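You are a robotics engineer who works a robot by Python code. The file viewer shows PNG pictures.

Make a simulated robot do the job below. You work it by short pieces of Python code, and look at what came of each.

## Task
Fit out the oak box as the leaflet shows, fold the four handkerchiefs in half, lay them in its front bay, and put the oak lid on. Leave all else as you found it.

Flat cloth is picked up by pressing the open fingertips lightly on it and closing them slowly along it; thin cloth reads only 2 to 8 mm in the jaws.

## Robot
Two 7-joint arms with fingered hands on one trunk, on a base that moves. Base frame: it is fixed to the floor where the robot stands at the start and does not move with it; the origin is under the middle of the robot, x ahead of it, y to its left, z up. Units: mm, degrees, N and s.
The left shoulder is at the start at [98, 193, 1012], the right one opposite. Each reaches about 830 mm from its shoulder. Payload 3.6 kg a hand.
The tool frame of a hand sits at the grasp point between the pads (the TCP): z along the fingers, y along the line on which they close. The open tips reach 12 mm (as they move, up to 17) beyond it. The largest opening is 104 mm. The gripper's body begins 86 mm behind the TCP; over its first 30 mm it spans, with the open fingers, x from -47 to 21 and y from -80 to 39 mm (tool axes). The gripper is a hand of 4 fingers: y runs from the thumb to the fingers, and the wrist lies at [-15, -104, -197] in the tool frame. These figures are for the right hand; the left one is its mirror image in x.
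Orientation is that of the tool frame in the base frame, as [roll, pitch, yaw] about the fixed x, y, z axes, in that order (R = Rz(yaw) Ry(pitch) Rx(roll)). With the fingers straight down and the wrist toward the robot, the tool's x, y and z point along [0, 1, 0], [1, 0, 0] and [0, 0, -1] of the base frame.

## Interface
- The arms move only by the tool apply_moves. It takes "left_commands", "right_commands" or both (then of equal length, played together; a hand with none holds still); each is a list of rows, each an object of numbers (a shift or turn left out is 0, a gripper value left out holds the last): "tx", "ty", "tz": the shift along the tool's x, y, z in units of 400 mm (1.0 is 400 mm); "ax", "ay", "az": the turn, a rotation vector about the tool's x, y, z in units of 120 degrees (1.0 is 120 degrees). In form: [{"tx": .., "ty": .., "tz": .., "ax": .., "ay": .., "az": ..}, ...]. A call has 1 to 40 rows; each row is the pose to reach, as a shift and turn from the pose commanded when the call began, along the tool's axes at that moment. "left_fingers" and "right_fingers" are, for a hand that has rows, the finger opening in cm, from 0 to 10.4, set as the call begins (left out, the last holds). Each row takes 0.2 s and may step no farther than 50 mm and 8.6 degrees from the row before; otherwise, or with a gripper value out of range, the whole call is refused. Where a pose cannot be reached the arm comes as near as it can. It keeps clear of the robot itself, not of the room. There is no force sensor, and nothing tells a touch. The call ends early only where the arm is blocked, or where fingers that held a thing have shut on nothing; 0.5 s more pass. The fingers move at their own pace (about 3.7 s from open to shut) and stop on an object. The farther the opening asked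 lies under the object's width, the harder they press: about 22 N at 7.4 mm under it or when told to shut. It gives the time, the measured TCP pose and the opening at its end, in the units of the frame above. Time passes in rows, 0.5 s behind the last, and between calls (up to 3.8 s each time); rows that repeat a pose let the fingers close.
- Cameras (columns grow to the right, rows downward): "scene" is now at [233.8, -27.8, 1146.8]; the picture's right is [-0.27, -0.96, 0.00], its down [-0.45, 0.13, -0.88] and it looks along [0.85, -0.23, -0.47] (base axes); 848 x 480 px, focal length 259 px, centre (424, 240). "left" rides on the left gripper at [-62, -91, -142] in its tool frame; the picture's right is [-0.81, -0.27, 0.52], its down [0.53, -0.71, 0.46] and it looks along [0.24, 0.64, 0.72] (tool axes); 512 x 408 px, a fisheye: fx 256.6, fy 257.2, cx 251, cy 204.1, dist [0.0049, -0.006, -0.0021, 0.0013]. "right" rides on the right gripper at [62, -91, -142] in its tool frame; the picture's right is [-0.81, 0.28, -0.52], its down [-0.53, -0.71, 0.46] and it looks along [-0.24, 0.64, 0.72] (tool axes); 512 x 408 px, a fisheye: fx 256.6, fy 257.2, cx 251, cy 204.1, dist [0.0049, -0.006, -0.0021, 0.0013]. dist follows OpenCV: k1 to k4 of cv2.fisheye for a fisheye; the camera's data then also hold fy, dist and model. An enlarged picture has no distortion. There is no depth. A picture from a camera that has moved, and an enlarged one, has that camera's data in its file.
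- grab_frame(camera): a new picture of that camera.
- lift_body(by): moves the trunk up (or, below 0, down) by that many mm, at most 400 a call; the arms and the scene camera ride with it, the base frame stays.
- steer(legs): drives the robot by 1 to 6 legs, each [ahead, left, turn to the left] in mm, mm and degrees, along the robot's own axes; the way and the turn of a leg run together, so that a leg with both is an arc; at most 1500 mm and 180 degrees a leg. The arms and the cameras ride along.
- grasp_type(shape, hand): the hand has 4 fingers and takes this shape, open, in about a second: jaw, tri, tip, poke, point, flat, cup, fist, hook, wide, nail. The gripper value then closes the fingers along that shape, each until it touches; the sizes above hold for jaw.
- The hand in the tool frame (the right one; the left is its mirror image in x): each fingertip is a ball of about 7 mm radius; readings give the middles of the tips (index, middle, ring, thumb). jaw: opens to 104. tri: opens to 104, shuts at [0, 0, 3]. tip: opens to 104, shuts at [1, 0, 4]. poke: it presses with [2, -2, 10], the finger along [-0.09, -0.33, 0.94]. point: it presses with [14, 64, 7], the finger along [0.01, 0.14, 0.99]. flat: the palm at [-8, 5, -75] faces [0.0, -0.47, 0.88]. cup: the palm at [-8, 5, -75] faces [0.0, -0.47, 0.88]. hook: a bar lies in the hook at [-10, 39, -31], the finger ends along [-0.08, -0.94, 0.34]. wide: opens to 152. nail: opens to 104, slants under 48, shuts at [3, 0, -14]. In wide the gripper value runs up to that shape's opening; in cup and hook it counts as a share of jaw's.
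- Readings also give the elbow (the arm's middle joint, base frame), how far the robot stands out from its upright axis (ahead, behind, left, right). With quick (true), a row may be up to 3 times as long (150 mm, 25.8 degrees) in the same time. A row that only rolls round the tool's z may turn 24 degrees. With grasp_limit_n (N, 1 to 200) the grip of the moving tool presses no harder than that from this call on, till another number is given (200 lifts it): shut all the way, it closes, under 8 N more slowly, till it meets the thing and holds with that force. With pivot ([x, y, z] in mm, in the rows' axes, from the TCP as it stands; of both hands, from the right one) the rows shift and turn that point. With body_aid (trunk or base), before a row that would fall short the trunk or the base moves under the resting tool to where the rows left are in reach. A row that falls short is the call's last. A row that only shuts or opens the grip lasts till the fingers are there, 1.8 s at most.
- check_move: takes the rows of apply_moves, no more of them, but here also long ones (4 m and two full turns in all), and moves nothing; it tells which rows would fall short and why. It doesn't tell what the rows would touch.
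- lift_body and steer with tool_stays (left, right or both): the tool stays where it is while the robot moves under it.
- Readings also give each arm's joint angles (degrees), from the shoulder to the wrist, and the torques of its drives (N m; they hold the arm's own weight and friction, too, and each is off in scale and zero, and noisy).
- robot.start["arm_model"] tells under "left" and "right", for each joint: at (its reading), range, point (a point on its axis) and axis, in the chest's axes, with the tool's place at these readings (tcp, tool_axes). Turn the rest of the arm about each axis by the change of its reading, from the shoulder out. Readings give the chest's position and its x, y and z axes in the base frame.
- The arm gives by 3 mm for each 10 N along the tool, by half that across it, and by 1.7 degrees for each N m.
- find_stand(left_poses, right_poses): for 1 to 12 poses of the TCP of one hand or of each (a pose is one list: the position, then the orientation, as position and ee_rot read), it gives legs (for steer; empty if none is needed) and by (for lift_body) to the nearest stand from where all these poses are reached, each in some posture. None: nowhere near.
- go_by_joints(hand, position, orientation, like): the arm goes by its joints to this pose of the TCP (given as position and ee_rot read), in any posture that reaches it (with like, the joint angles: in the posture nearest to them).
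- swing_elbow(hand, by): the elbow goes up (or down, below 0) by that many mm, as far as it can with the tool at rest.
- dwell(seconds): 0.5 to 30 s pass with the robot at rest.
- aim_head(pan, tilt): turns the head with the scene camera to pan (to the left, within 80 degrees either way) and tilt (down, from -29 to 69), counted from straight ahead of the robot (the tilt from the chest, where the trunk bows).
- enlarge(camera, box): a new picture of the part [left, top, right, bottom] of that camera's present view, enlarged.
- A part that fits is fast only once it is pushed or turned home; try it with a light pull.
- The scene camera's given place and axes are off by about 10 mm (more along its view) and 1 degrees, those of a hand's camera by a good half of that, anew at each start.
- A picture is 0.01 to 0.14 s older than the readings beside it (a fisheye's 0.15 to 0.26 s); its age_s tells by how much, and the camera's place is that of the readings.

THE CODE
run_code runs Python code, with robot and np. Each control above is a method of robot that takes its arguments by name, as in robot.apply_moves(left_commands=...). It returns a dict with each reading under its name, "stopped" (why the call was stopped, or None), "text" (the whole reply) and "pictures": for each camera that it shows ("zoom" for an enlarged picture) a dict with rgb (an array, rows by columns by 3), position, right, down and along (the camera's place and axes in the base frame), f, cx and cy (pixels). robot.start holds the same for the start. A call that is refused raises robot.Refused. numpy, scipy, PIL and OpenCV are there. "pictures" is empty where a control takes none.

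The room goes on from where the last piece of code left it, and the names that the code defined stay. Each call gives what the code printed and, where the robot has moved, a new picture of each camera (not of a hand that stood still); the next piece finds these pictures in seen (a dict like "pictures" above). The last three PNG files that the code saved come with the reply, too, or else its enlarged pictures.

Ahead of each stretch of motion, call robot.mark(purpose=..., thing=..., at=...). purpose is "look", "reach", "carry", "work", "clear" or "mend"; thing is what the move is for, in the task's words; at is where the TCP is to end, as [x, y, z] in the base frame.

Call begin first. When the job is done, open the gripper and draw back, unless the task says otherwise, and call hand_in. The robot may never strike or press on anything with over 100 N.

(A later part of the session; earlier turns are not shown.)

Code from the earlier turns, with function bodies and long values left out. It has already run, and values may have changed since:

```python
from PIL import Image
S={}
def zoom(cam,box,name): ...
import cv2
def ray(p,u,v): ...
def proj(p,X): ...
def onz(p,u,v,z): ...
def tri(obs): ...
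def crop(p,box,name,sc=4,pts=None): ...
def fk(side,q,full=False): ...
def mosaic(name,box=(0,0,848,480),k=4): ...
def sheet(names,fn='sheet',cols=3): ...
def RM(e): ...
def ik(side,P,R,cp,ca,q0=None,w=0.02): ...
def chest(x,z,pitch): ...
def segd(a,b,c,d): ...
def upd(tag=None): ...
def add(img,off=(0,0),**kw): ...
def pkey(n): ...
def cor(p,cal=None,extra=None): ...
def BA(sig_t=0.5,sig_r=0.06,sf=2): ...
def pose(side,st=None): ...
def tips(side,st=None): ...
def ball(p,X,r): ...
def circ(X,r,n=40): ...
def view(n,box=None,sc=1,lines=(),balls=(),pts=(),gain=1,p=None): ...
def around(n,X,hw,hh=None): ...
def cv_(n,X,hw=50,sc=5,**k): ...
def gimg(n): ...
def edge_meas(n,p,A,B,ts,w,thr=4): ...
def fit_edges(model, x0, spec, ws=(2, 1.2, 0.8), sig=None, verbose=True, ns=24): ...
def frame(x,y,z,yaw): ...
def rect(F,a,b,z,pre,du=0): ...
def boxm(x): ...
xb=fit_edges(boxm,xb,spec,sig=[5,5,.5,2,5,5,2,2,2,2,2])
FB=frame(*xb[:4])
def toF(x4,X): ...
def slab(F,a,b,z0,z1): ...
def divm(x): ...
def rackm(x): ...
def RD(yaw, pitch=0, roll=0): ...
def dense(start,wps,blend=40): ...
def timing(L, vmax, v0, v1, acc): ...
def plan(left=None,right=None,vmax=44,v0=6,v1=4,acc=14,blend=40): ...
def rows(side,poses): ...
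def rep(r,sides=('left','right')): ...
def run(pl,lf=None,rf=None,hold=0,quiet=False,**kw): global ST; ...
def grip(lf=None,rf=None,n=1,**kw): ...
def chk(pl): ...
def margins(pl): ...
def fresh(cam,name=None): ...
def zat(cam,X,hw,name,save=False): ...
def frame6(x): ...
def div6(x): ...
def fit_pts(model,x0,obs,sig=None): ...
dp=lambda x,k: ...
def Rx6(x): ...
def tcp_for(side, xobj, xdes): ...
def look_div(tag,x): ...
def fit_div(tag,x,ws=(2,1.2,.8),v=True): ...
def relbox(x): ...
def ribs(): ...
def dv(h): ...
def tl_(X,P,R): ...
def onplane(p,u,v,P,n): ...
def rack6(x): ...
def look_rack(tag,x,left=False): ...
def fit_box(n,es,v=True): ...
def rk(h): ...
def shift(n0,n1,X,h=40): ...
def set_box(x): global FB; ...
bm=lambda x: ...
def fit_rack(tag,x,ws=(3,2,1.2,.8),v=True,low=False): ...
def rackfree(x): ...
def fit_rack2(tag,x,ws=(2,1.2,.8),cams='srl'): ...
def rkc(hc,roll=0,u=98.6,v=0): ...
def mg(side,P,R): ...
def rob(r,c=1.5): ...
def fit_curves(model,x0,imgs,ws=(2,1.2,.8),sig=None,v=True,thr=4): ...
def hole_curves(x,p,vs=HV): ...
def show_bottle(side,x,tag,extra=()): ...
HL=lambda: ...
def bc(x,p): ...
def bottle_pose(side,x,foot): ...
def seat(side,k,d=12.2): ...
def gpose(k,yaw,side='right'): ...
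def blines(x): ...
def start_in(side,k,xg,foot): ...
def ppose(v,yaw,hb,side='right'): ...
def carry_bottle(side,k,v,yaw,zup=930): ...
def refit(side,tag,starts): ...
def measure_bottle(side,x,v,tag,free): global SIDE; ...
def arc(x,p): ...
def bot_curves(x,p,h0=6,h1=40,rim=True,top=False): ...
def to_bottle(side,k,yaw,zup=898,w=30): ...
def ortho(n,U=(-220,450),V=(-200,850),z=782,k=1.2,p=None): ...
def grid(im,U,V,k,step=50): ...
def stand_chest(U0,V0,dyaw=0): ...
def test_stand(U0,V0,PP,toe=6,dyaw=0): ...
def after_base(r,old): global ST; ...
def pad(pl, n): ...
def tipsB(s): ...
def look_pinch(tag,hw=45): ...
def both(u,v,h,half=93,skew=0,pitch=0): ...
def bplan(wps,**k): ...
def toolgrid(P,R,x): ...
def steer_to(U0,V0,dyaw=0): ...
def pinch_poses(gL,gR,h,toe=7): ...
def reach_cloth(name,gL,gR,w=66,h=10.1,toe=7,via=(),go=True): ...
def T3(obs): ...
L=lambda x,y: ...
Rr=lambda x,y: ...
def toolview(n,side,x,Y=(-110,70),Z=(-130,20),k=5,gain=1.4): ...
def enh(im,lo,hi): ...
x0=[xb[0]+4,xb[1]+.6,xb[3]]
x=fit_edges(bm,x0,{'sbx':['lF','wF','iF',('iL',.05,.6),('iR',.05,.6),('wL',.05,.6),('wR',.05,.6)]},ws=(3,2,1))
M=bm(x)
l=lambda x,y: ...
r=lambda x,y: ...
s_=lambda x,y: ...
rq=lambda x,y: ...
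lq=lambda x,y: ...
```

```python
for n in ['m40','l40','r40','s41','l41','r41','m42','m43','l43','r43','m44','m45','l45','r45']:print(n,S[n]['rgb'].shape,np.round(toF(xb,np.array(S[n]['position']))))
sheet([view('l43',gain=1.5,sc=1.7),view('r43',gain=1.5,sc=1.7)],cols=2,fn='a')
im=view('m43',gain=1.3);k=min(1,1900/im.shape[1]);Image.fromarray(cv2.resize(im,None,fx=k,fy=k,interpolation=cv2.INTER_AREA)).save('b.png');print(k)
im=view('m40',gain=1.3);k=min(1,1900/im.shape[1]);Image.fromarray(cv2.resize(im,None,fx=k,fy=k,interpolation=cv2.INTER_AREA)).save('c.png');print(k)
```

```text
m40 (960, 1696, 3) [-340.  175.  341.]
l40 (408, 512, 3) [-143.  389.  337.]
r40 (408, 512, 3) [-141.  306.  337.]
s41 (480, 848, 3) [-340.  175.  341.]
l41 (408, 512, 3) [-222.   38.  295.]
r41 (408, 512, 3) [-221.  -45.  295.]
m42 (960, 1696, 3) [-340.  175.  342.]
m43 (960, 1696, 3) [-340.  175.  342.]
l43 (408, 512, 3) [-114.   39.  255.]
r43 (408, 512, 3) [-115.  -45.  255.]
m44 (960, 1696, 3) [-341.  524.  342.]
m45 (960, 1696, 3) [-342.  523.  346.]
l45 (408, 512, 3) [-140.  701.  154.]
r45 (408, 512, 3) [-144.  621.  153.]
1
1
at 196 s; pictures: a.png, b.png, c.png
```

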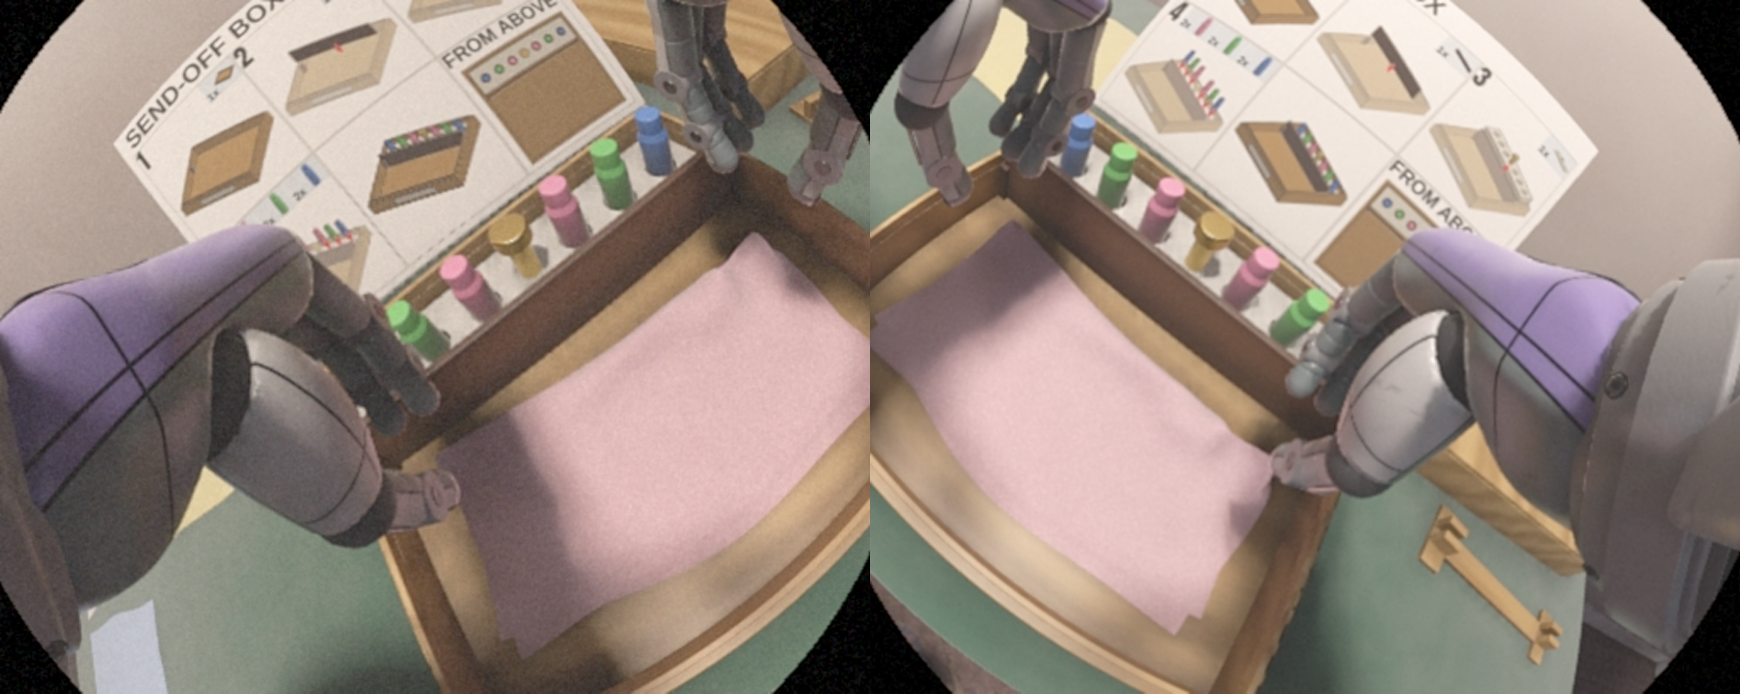

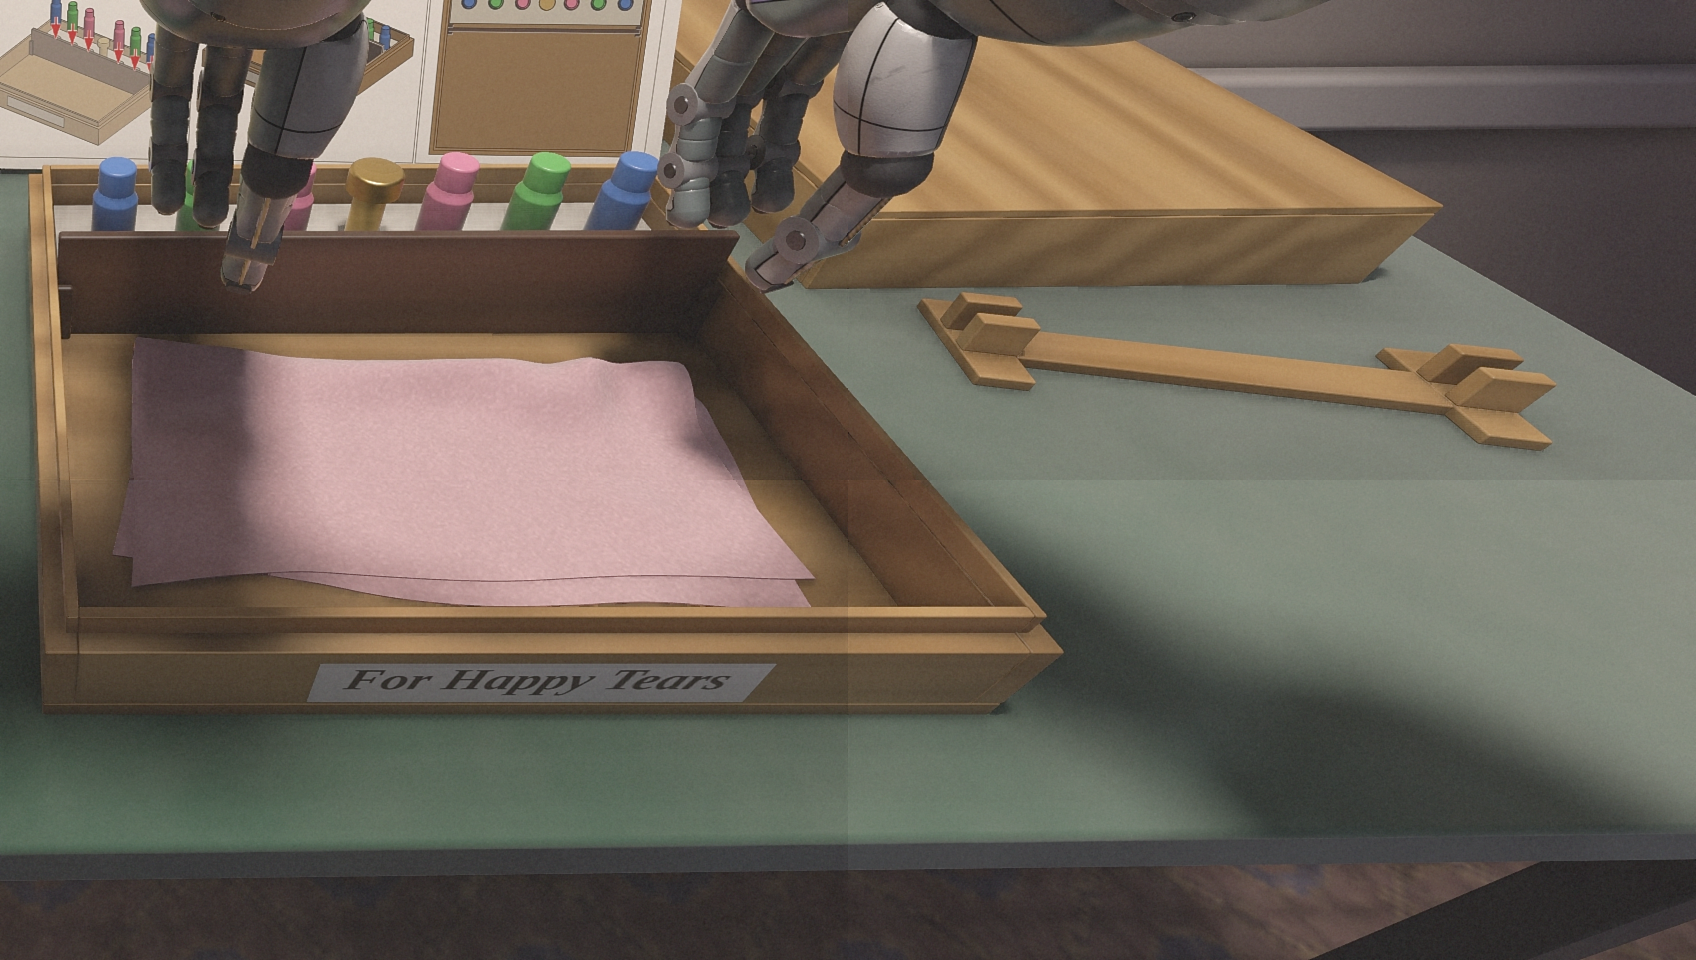

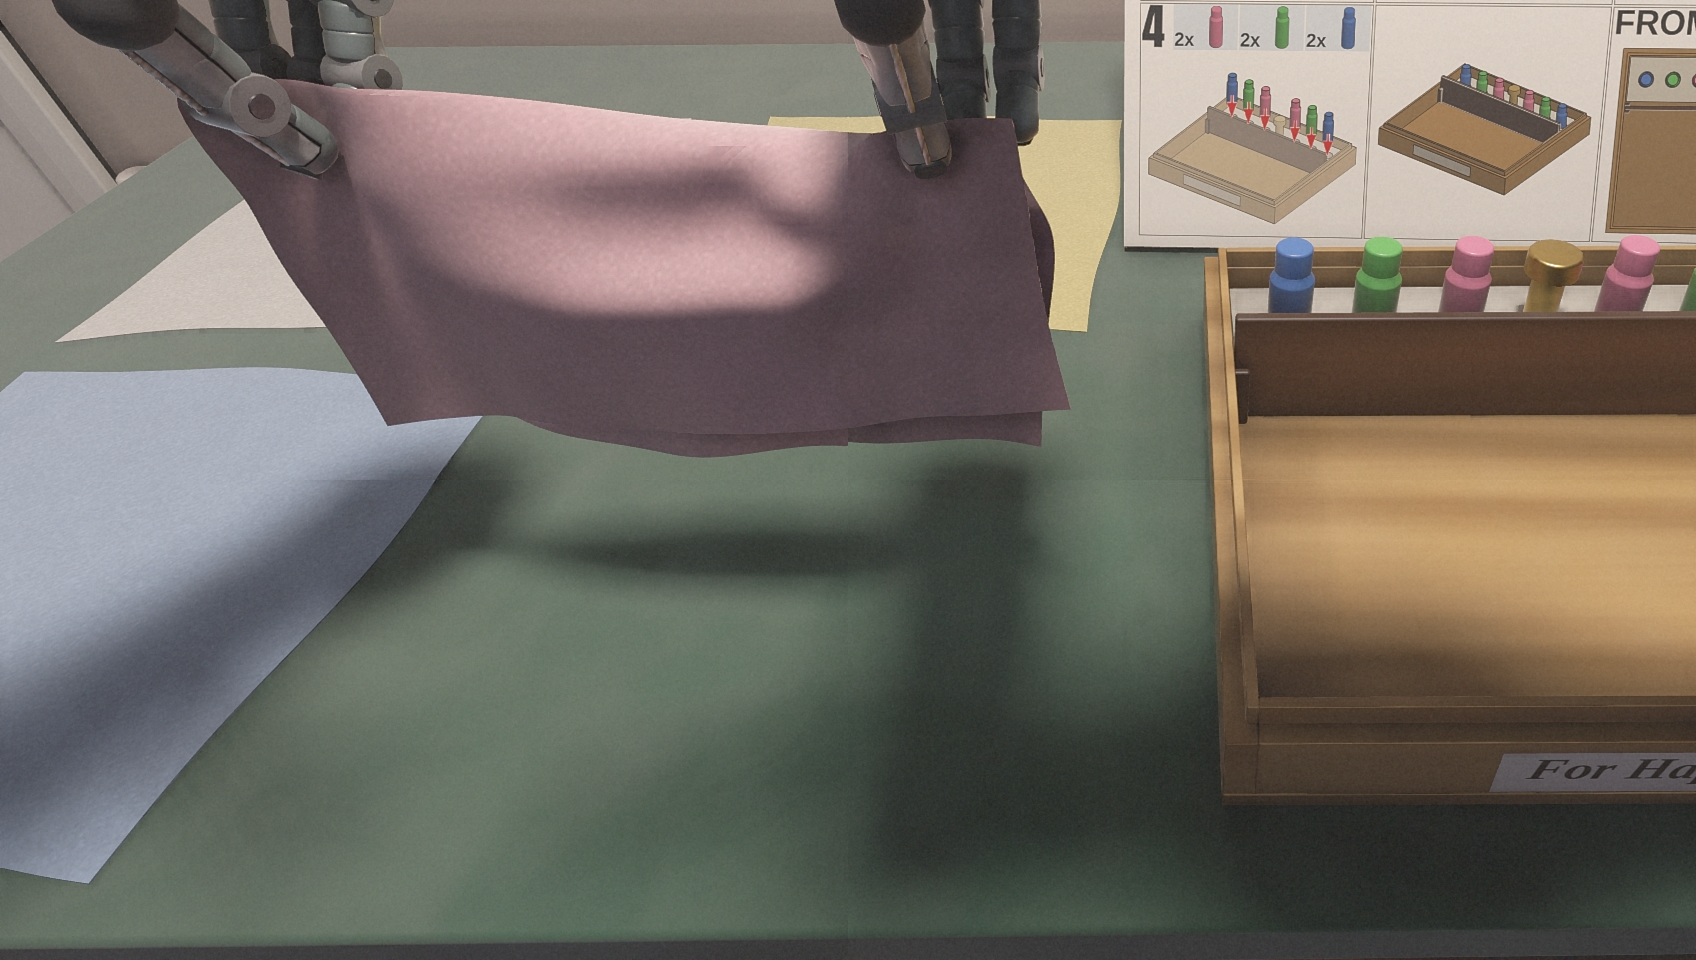

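```python
H=90
pl=bplan([(-58,0,60,H,0,0),(-62,0,23,H,0,0)],vmax=30,v0=6,v1=2.5,acc=8,blend=25);margins(pl)
W=[both(-60,0,22,H),both(-57,0,21.4,H),both(-54,0,21,H),both(-51,0,20.7,H)]
for i,s in enumerate(('left','right')):pl[s]+= [w[i] for w in W]
robot.mark(purpose="mend", thing="blue handkerchief", at=W[-1][1][0].tolist())
run(pl)
print([np.round(toF(xb,tipsB(s)),1).tolist() if False else tipsB(s).round(1).tolist() for s in('left','right')])
def corners(tag):
    zat('scene',FB(-45,-115,15),75,'sR'+tag);zat('scene',FB(-45,115,15),75,'sL'+tag)
    zat('right',FB(-80,-120,10),60,'rR'+tag);zat('left',FB(-80,125,10),60,'lL'+tag)
    sheet([view('sL'+tag,gain=1.6),view('sR'+tag,gain=1.6)],cols=2,fn='a');sheet([view('lL'+tag,gain=1.6,sc=1.5),view('rR'+tag,gain=1.6,sc=1.5)],cols=2,fn='b')
corners('1')
```

```text
left [26, 27, 28, 29, 28, 27, 27, 27] [ 136.   26. -101.  117.   56.  -78.   91.]
right [27, 25, 22, 20, 18, 18, 17, 17] [ 118.   63.  -82.  127. -125.   72. -120.]
left t 198.8 pos [569.  483.4 802.1] err [ 0.46 -0.34  0.  ] rot [179.7, 0.1, 91.7] w 22.4 q [135.1, 25.9, -101.5, 114.9, 55.2, -76.6, 89.4]
right t 198.8 pos [595.7 305.  802.5] err [-0.34 -0.85  0.4 ] rot [-179.8, 0.1, 105.9] w 21.8 q [118.0, 62.1, -82.0, 124.1, -124.5, 71.5, -121.3]
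[[[-33.3, 81.3, 17.0], [-31.0, 98.6, 17.2], [-28.1, 113.8, 21.0], [-69.3, 91.9, 16.7]], [[-33.9, -82.4, 16.5], [-33.0, -99.9, 16.0], [-29.1, -115.2, 21.3], [-71.2, -92.8, 19.1]]]
at 199 s; pictures: scene, right, left, a.png, b.png
```

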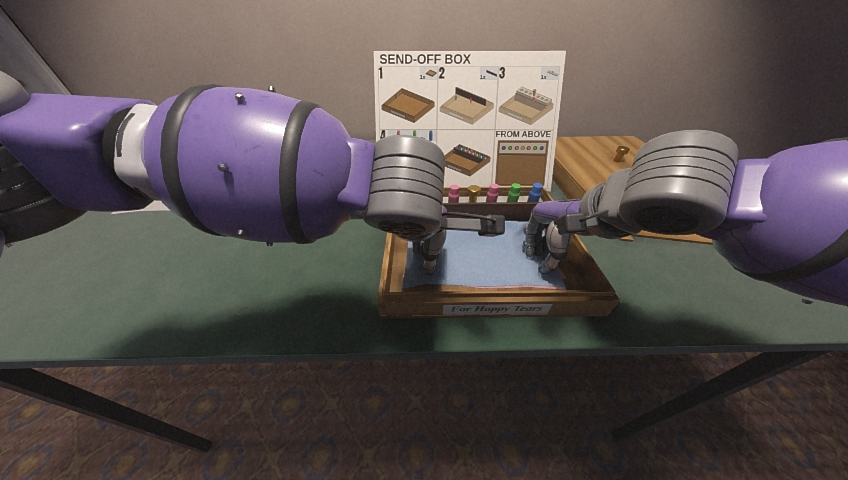

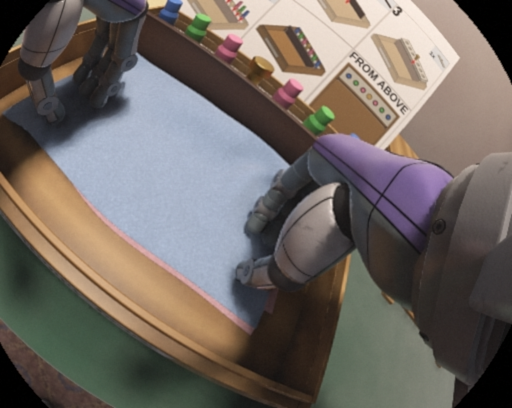

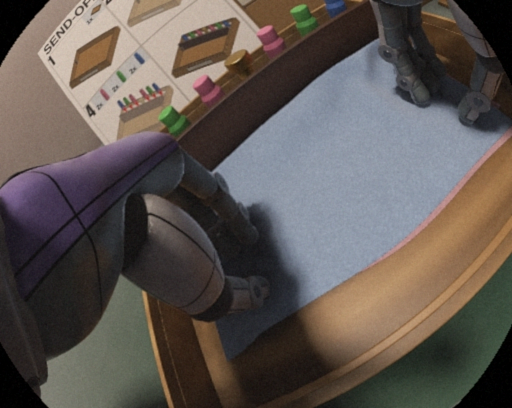

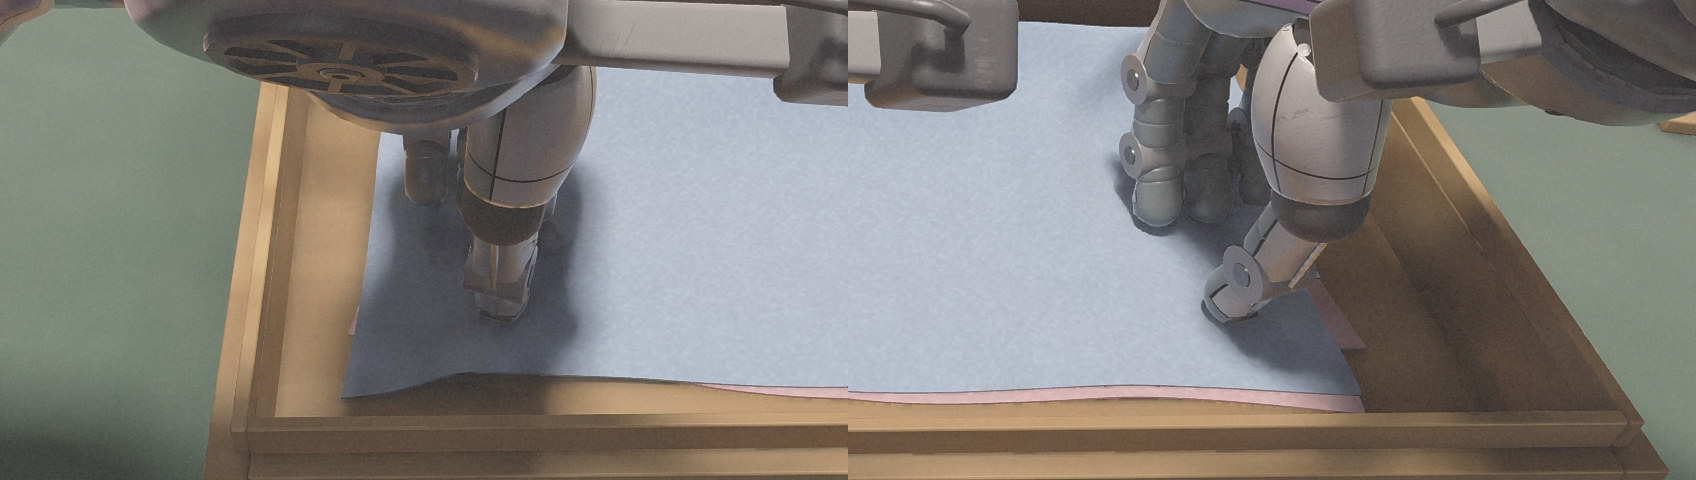

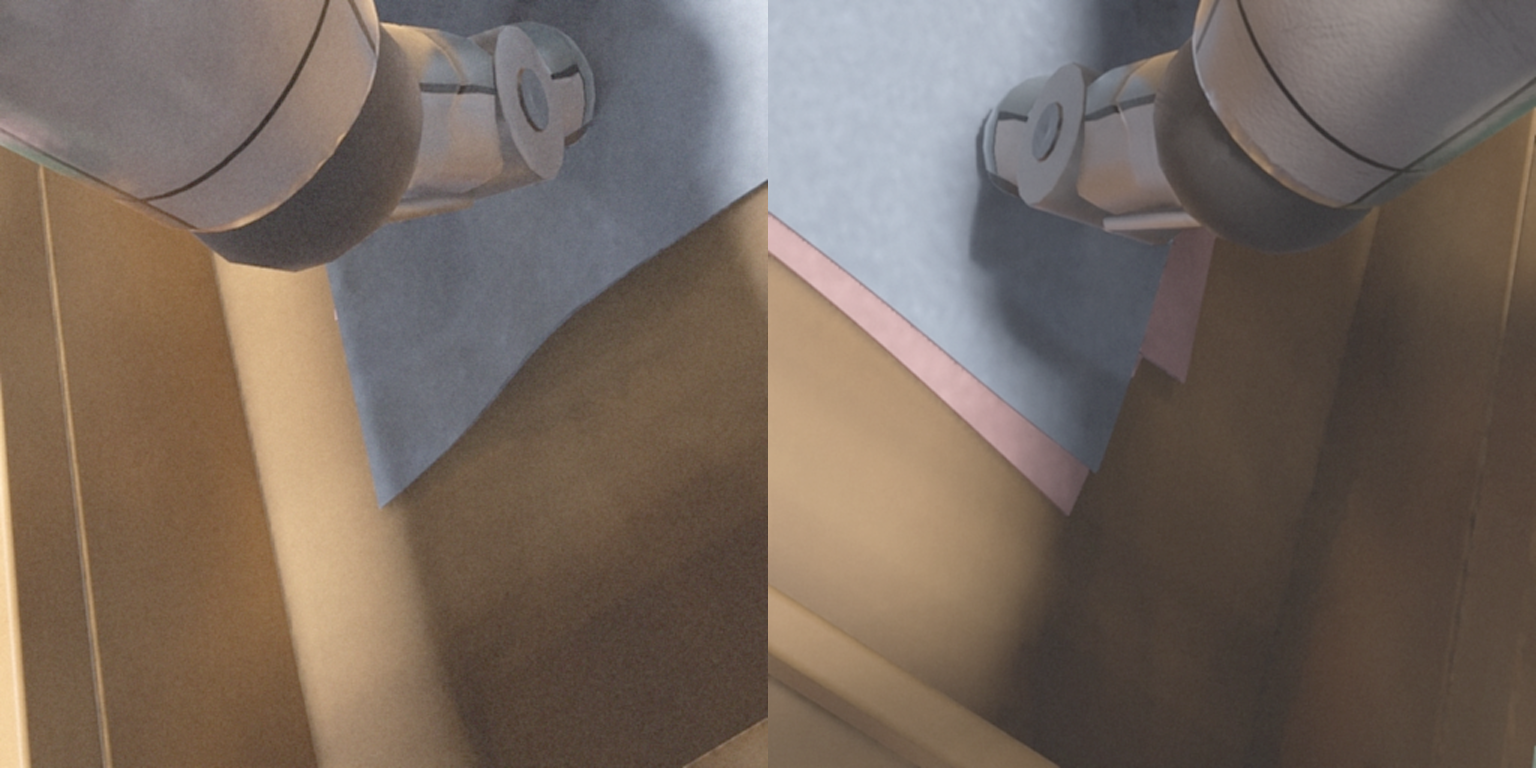

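```python
def onh(n,u,v,h):
    o,d=ray(cor(n),u,v);return np.round(toF(xb,o+d*((xb[2]+h-o[2])/d[2])),1)
print('blue top R',onh('rR1',(1098-768)/1.5,473/1.5,7.5),onh('sR1',1361-848,395,7.5))
print('pink bot R',onh('rR1',(1069-768)/1.5,516/1.5,6.5))
print('pink top R',onh('rR1',(1185-768)/1.5,382/1.5,7.5),onh('sR1',1366-848,349,7.5))
print('blue top L',onh('lL1',383/1.5,507/1.5,6.5),onh('sL1',343,397,6.5))
print('pink bot L',onh('sL1',349,334,6.5),' before',onh('sq2',377,365,6.5))
```

```text
blue top R [ -97.7 -122.9    7.5] [ -98.5 -122.     7.5]
pink bot R [-103.8 -121.6    6.5]
pink top R [ -81.  -130.8    7.5] [ -82.1 -130.2    7.5]
blue top L [-97.2 138.    6.5] [-97.4 136.8   6.5]
pink bot L [-74.6 136.4   6.5]  before [-82.9 136.6   6.5]
at 199 s; pictures: none, as the robot has not moved
```

```python
W=[both(u,0,h,H) for u,h in[(-53,20.7),(-58,20.7),(-64,20.7),(-70,20.7),(-75,20.7),(-77,20.7),(-77,23),(-75,30),(-66,42),(-52,52),(-42,55)]]
pl={'left':[w[0] for w in W],'right':[w[1] for w in W]};margins(pl)
robot.mark(purpose="mend", thing="blue handkerchief", at=W[-1][1][0].tolist())
run(pl)
corners('2')
```

```text
left [29, 28, 26, 25, 24, 24, 24, 24, 26, 29, 31] [138.  26. -99. 113.  61. -78.  86.]
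right [19, 18, 17, 16, 14, 14, 14, 14, 16, 20, 22] [ 122.   61.  -80.  122. -119.   74. -124.]
left t 201.4 pos [577.7 484.3 836.5] err [ 0.27 -0.81  0.1 ] rot [-179.8, 0.0, 91.8] w 22.4 q [138.4, 25.9, -98.4, 112.6, 60.9, -77.6, 85.3]
right t 201.4 pos [604.7 306.4 836.5] err [-0.24 -0.83  0.1 ] rot [-179.8, 0.1, 105.9] w 21.1 q [121.3, 60.8, -78.7, 122.0, -119.2, 75.0, -124.3]
at 201 s; pictures: scene, right, left, a.png, b.png
```

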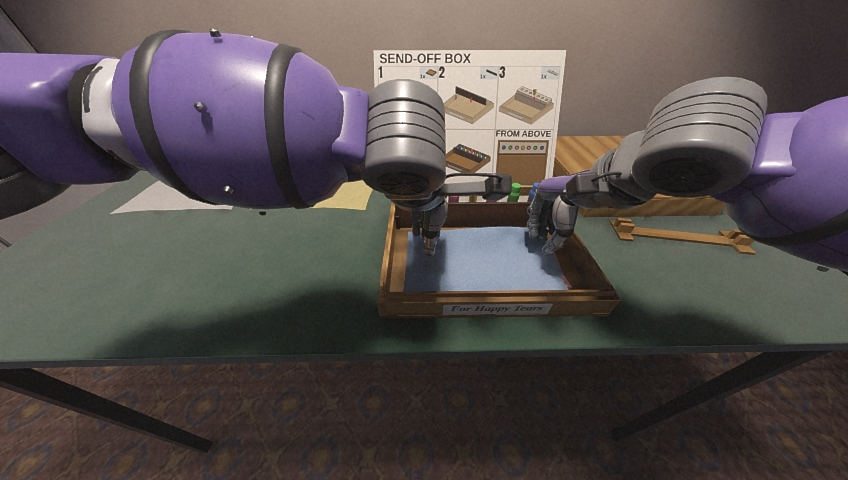

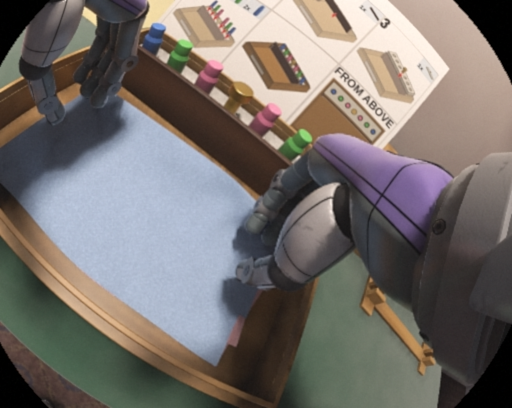

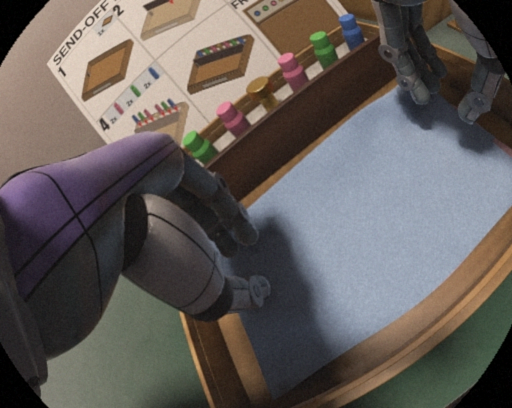

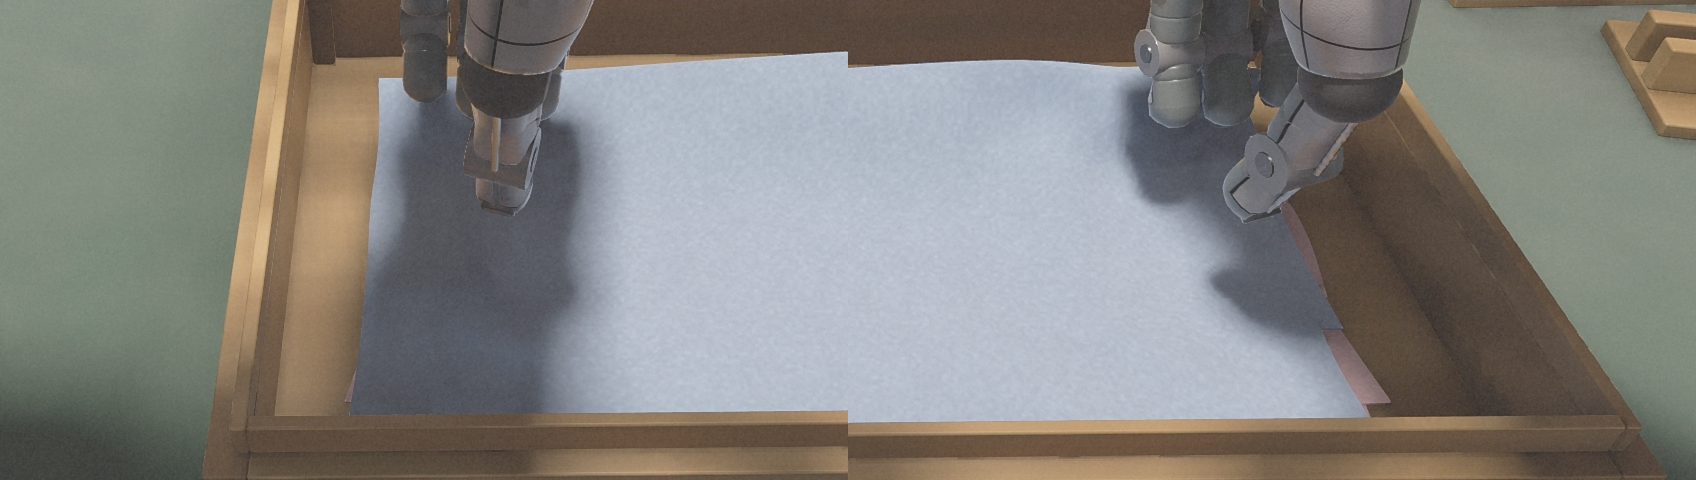

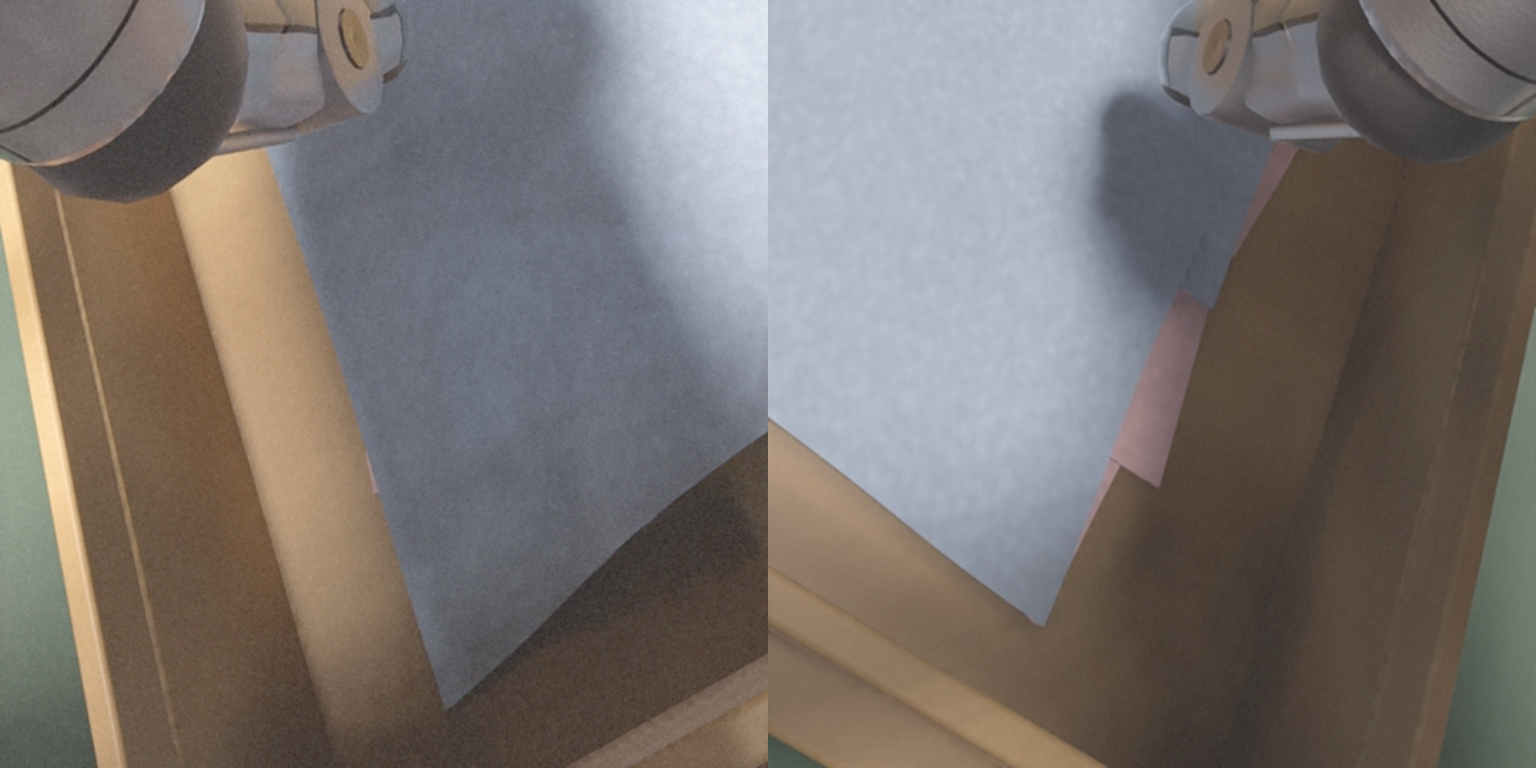

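```python
print('blue top R',onh('rR2',(1043-768)/1.5,626/1.5,7.5))
print('pink top R',onh('rR2',(1160-768)/1.5,488/1.5,7.5))
print('blue bot R',onh('rR2',(1212-768)/1.5,308/1.5,8.7))
print('blue top L',onh('lL2',447/1.5,711/1.5,6.5))
print('pink bot L',onh('lL2',375/1.5,493/1.5,6.5))
zat('right',FB(10,40,25),100,'rc');zat('left',FB(10,-40,25),100,'lc');zat('scene',FB(0,0,25),110,'sc')
sheet([view('lc',gain=1.6,sc=1.7),view('rc',gain=1.6,sc=1.7)],cols=2,fn='a');Image.fromarray(view('sc',gain=1.6,sc=2)).save('b.png')
```

```text
blue top R [-122.  -122.     7.5]
pink top R [ -99.6 -131.     7.5]
blue bot R [ -73.4 -127.5    8.7]
blue top L [-124.6  137.3    6.5]
pink bot L [-99.5 136.7   6.5]
at 201 s; pictures: a.png, b.png
```

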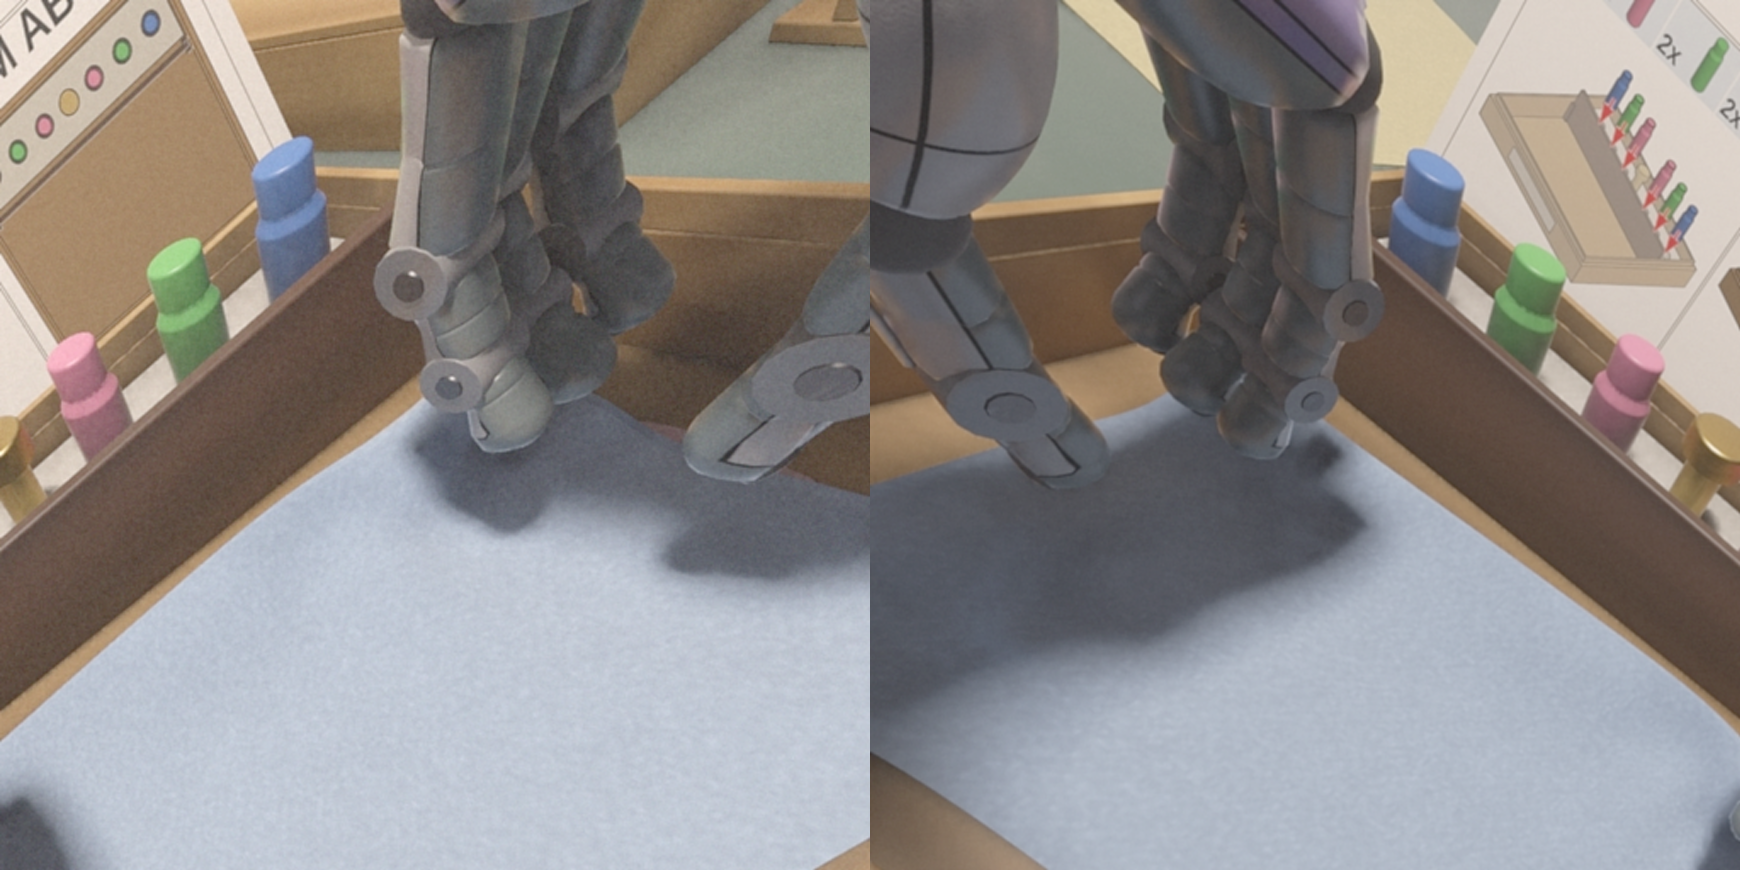

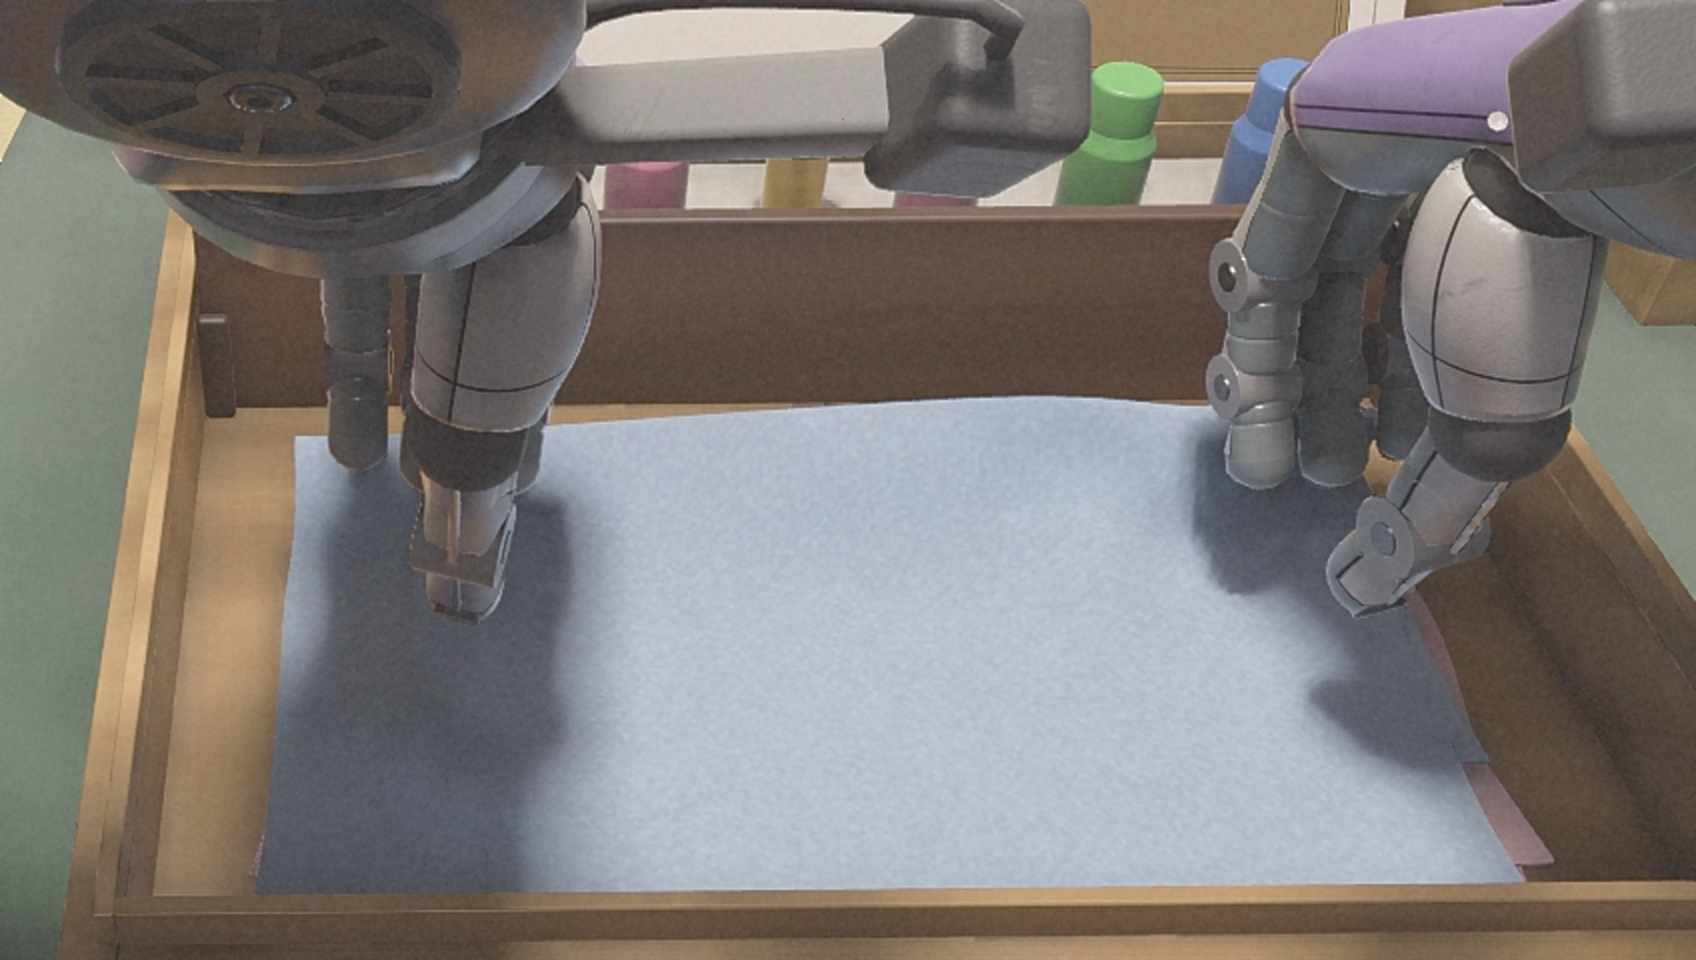

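```python
ks=[k for k in S if k[:2] in('lo','ro') ];print(ks)
A=[k for k in ks if k.startswith('lo') and k[2:].isdigit()];B=['ro'+k[2:] for k in A]
def lab(n):
    im=cv2.resize(view(n,gain=1.3),(380,380),interpolation=cv2.INTER_AREA);cv2.putText(im,n,(5,20),0,.7,(255,255,0),2);return im
sheet([lab(n) for n in A],cols=5,fn='a');sheet([lab(n) for n in B],cols=5,fn='b')
```

```text
['lo36', 'ro36', 'lo37', 'ro37', 'lo38', 'ro38', 'lo39', 'ro39', 'lo45', 'ro45', 'lo46', 'ro46', 'lo47', 'ro47', 'lob110', 'rob110']
at 201 s; pictures: a.png, b.png
```

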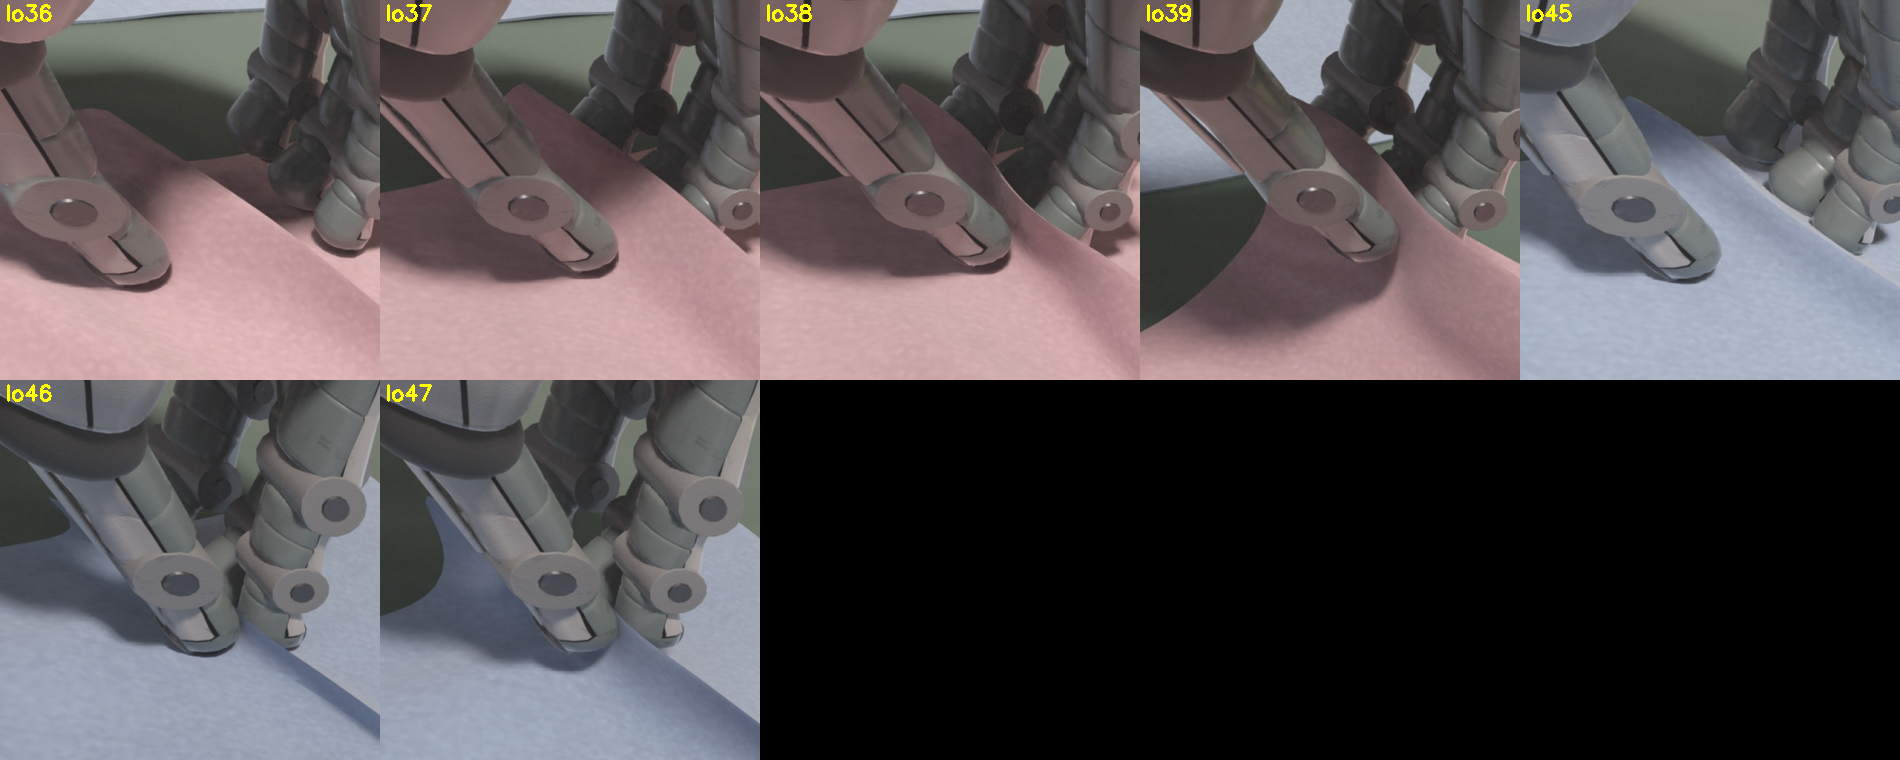

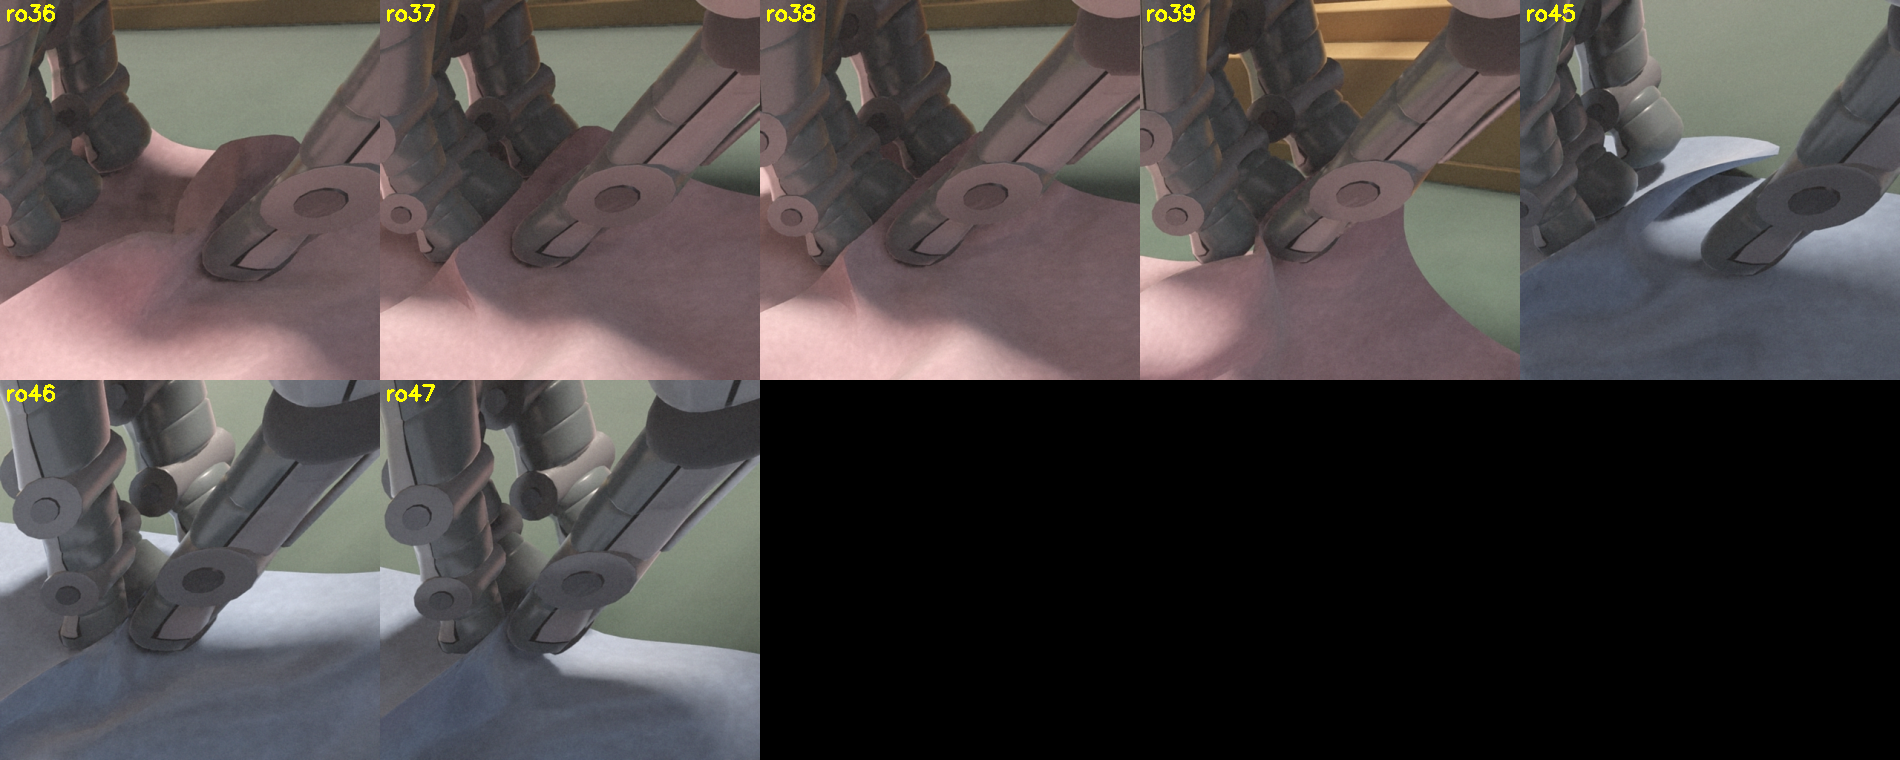

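```python
def bluemask(n):
    im=cv2.GaussianBlur(S[n]['rgb'].astype(np.float32),(0,0),1.0);return (im[...,2]>im[...,0]*1.12)&(im[...,2]>28)
def crease3d(sc,others,cols,y0,y1,mask=bluemask):
    m=mask(sc);M={n:mask(n) for n in others}
    for c in cols:
        ys=np.where(m[y0:y1,c])[0]
        if not len(ys):continue
        o,d=ray(cor(sc),c+.5,y0+ys[0]);o_=toF(xb,o);d_=toF(xb,o+d)-o_;out=[]
        for n in others:
            best=None
            for Uc in np.arange(60,-40,-.5):
                X=o_+d_*((Uc-o_[0])/d_[0]);u,v=proj(cor(n),FB(*X))
                if 0<=u<512 and 0<=v<512 and M[n][int(v),int(u)]:best=X.round().tolist();break
            out.append(best)
        print(c,out)
crease3d('sc',['rc','lc'],[152,160,290,330,380,430,480,520,560,590],175,300)
```

```text
152 [[60.0, 131.0, -12.0], None]
160 [[56.0, 126.0, -8.0], None]
290 [[26.0, 60.0, 20.0], [22.0, 61.0, 25.0]]
330 [[26.0, 41.0, 22.0], [21.0, 41.0, 27.0]]
380 [[27.0, 16.0, 23.0], [22.0, 17.0, 27.0]]
430 [[18.0, -6.0, 33.0], [18.0, -6.0, 34.0]]
480 [[18.0, -29.0, 36.0], [18.0, -29.0, 35.0]]
520 [[17.0, -48.0, 36.0], [16.0, -48.0, 37.0]]
560 [[14.0, -66.0, 38.0], [12.0, -65.0, 39.0]]
590 [[-8.0, -70.0, 53.0], [14.0, -81.0, 35.0]]
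at 201 s; pictures: none, as the robot has not moved
```

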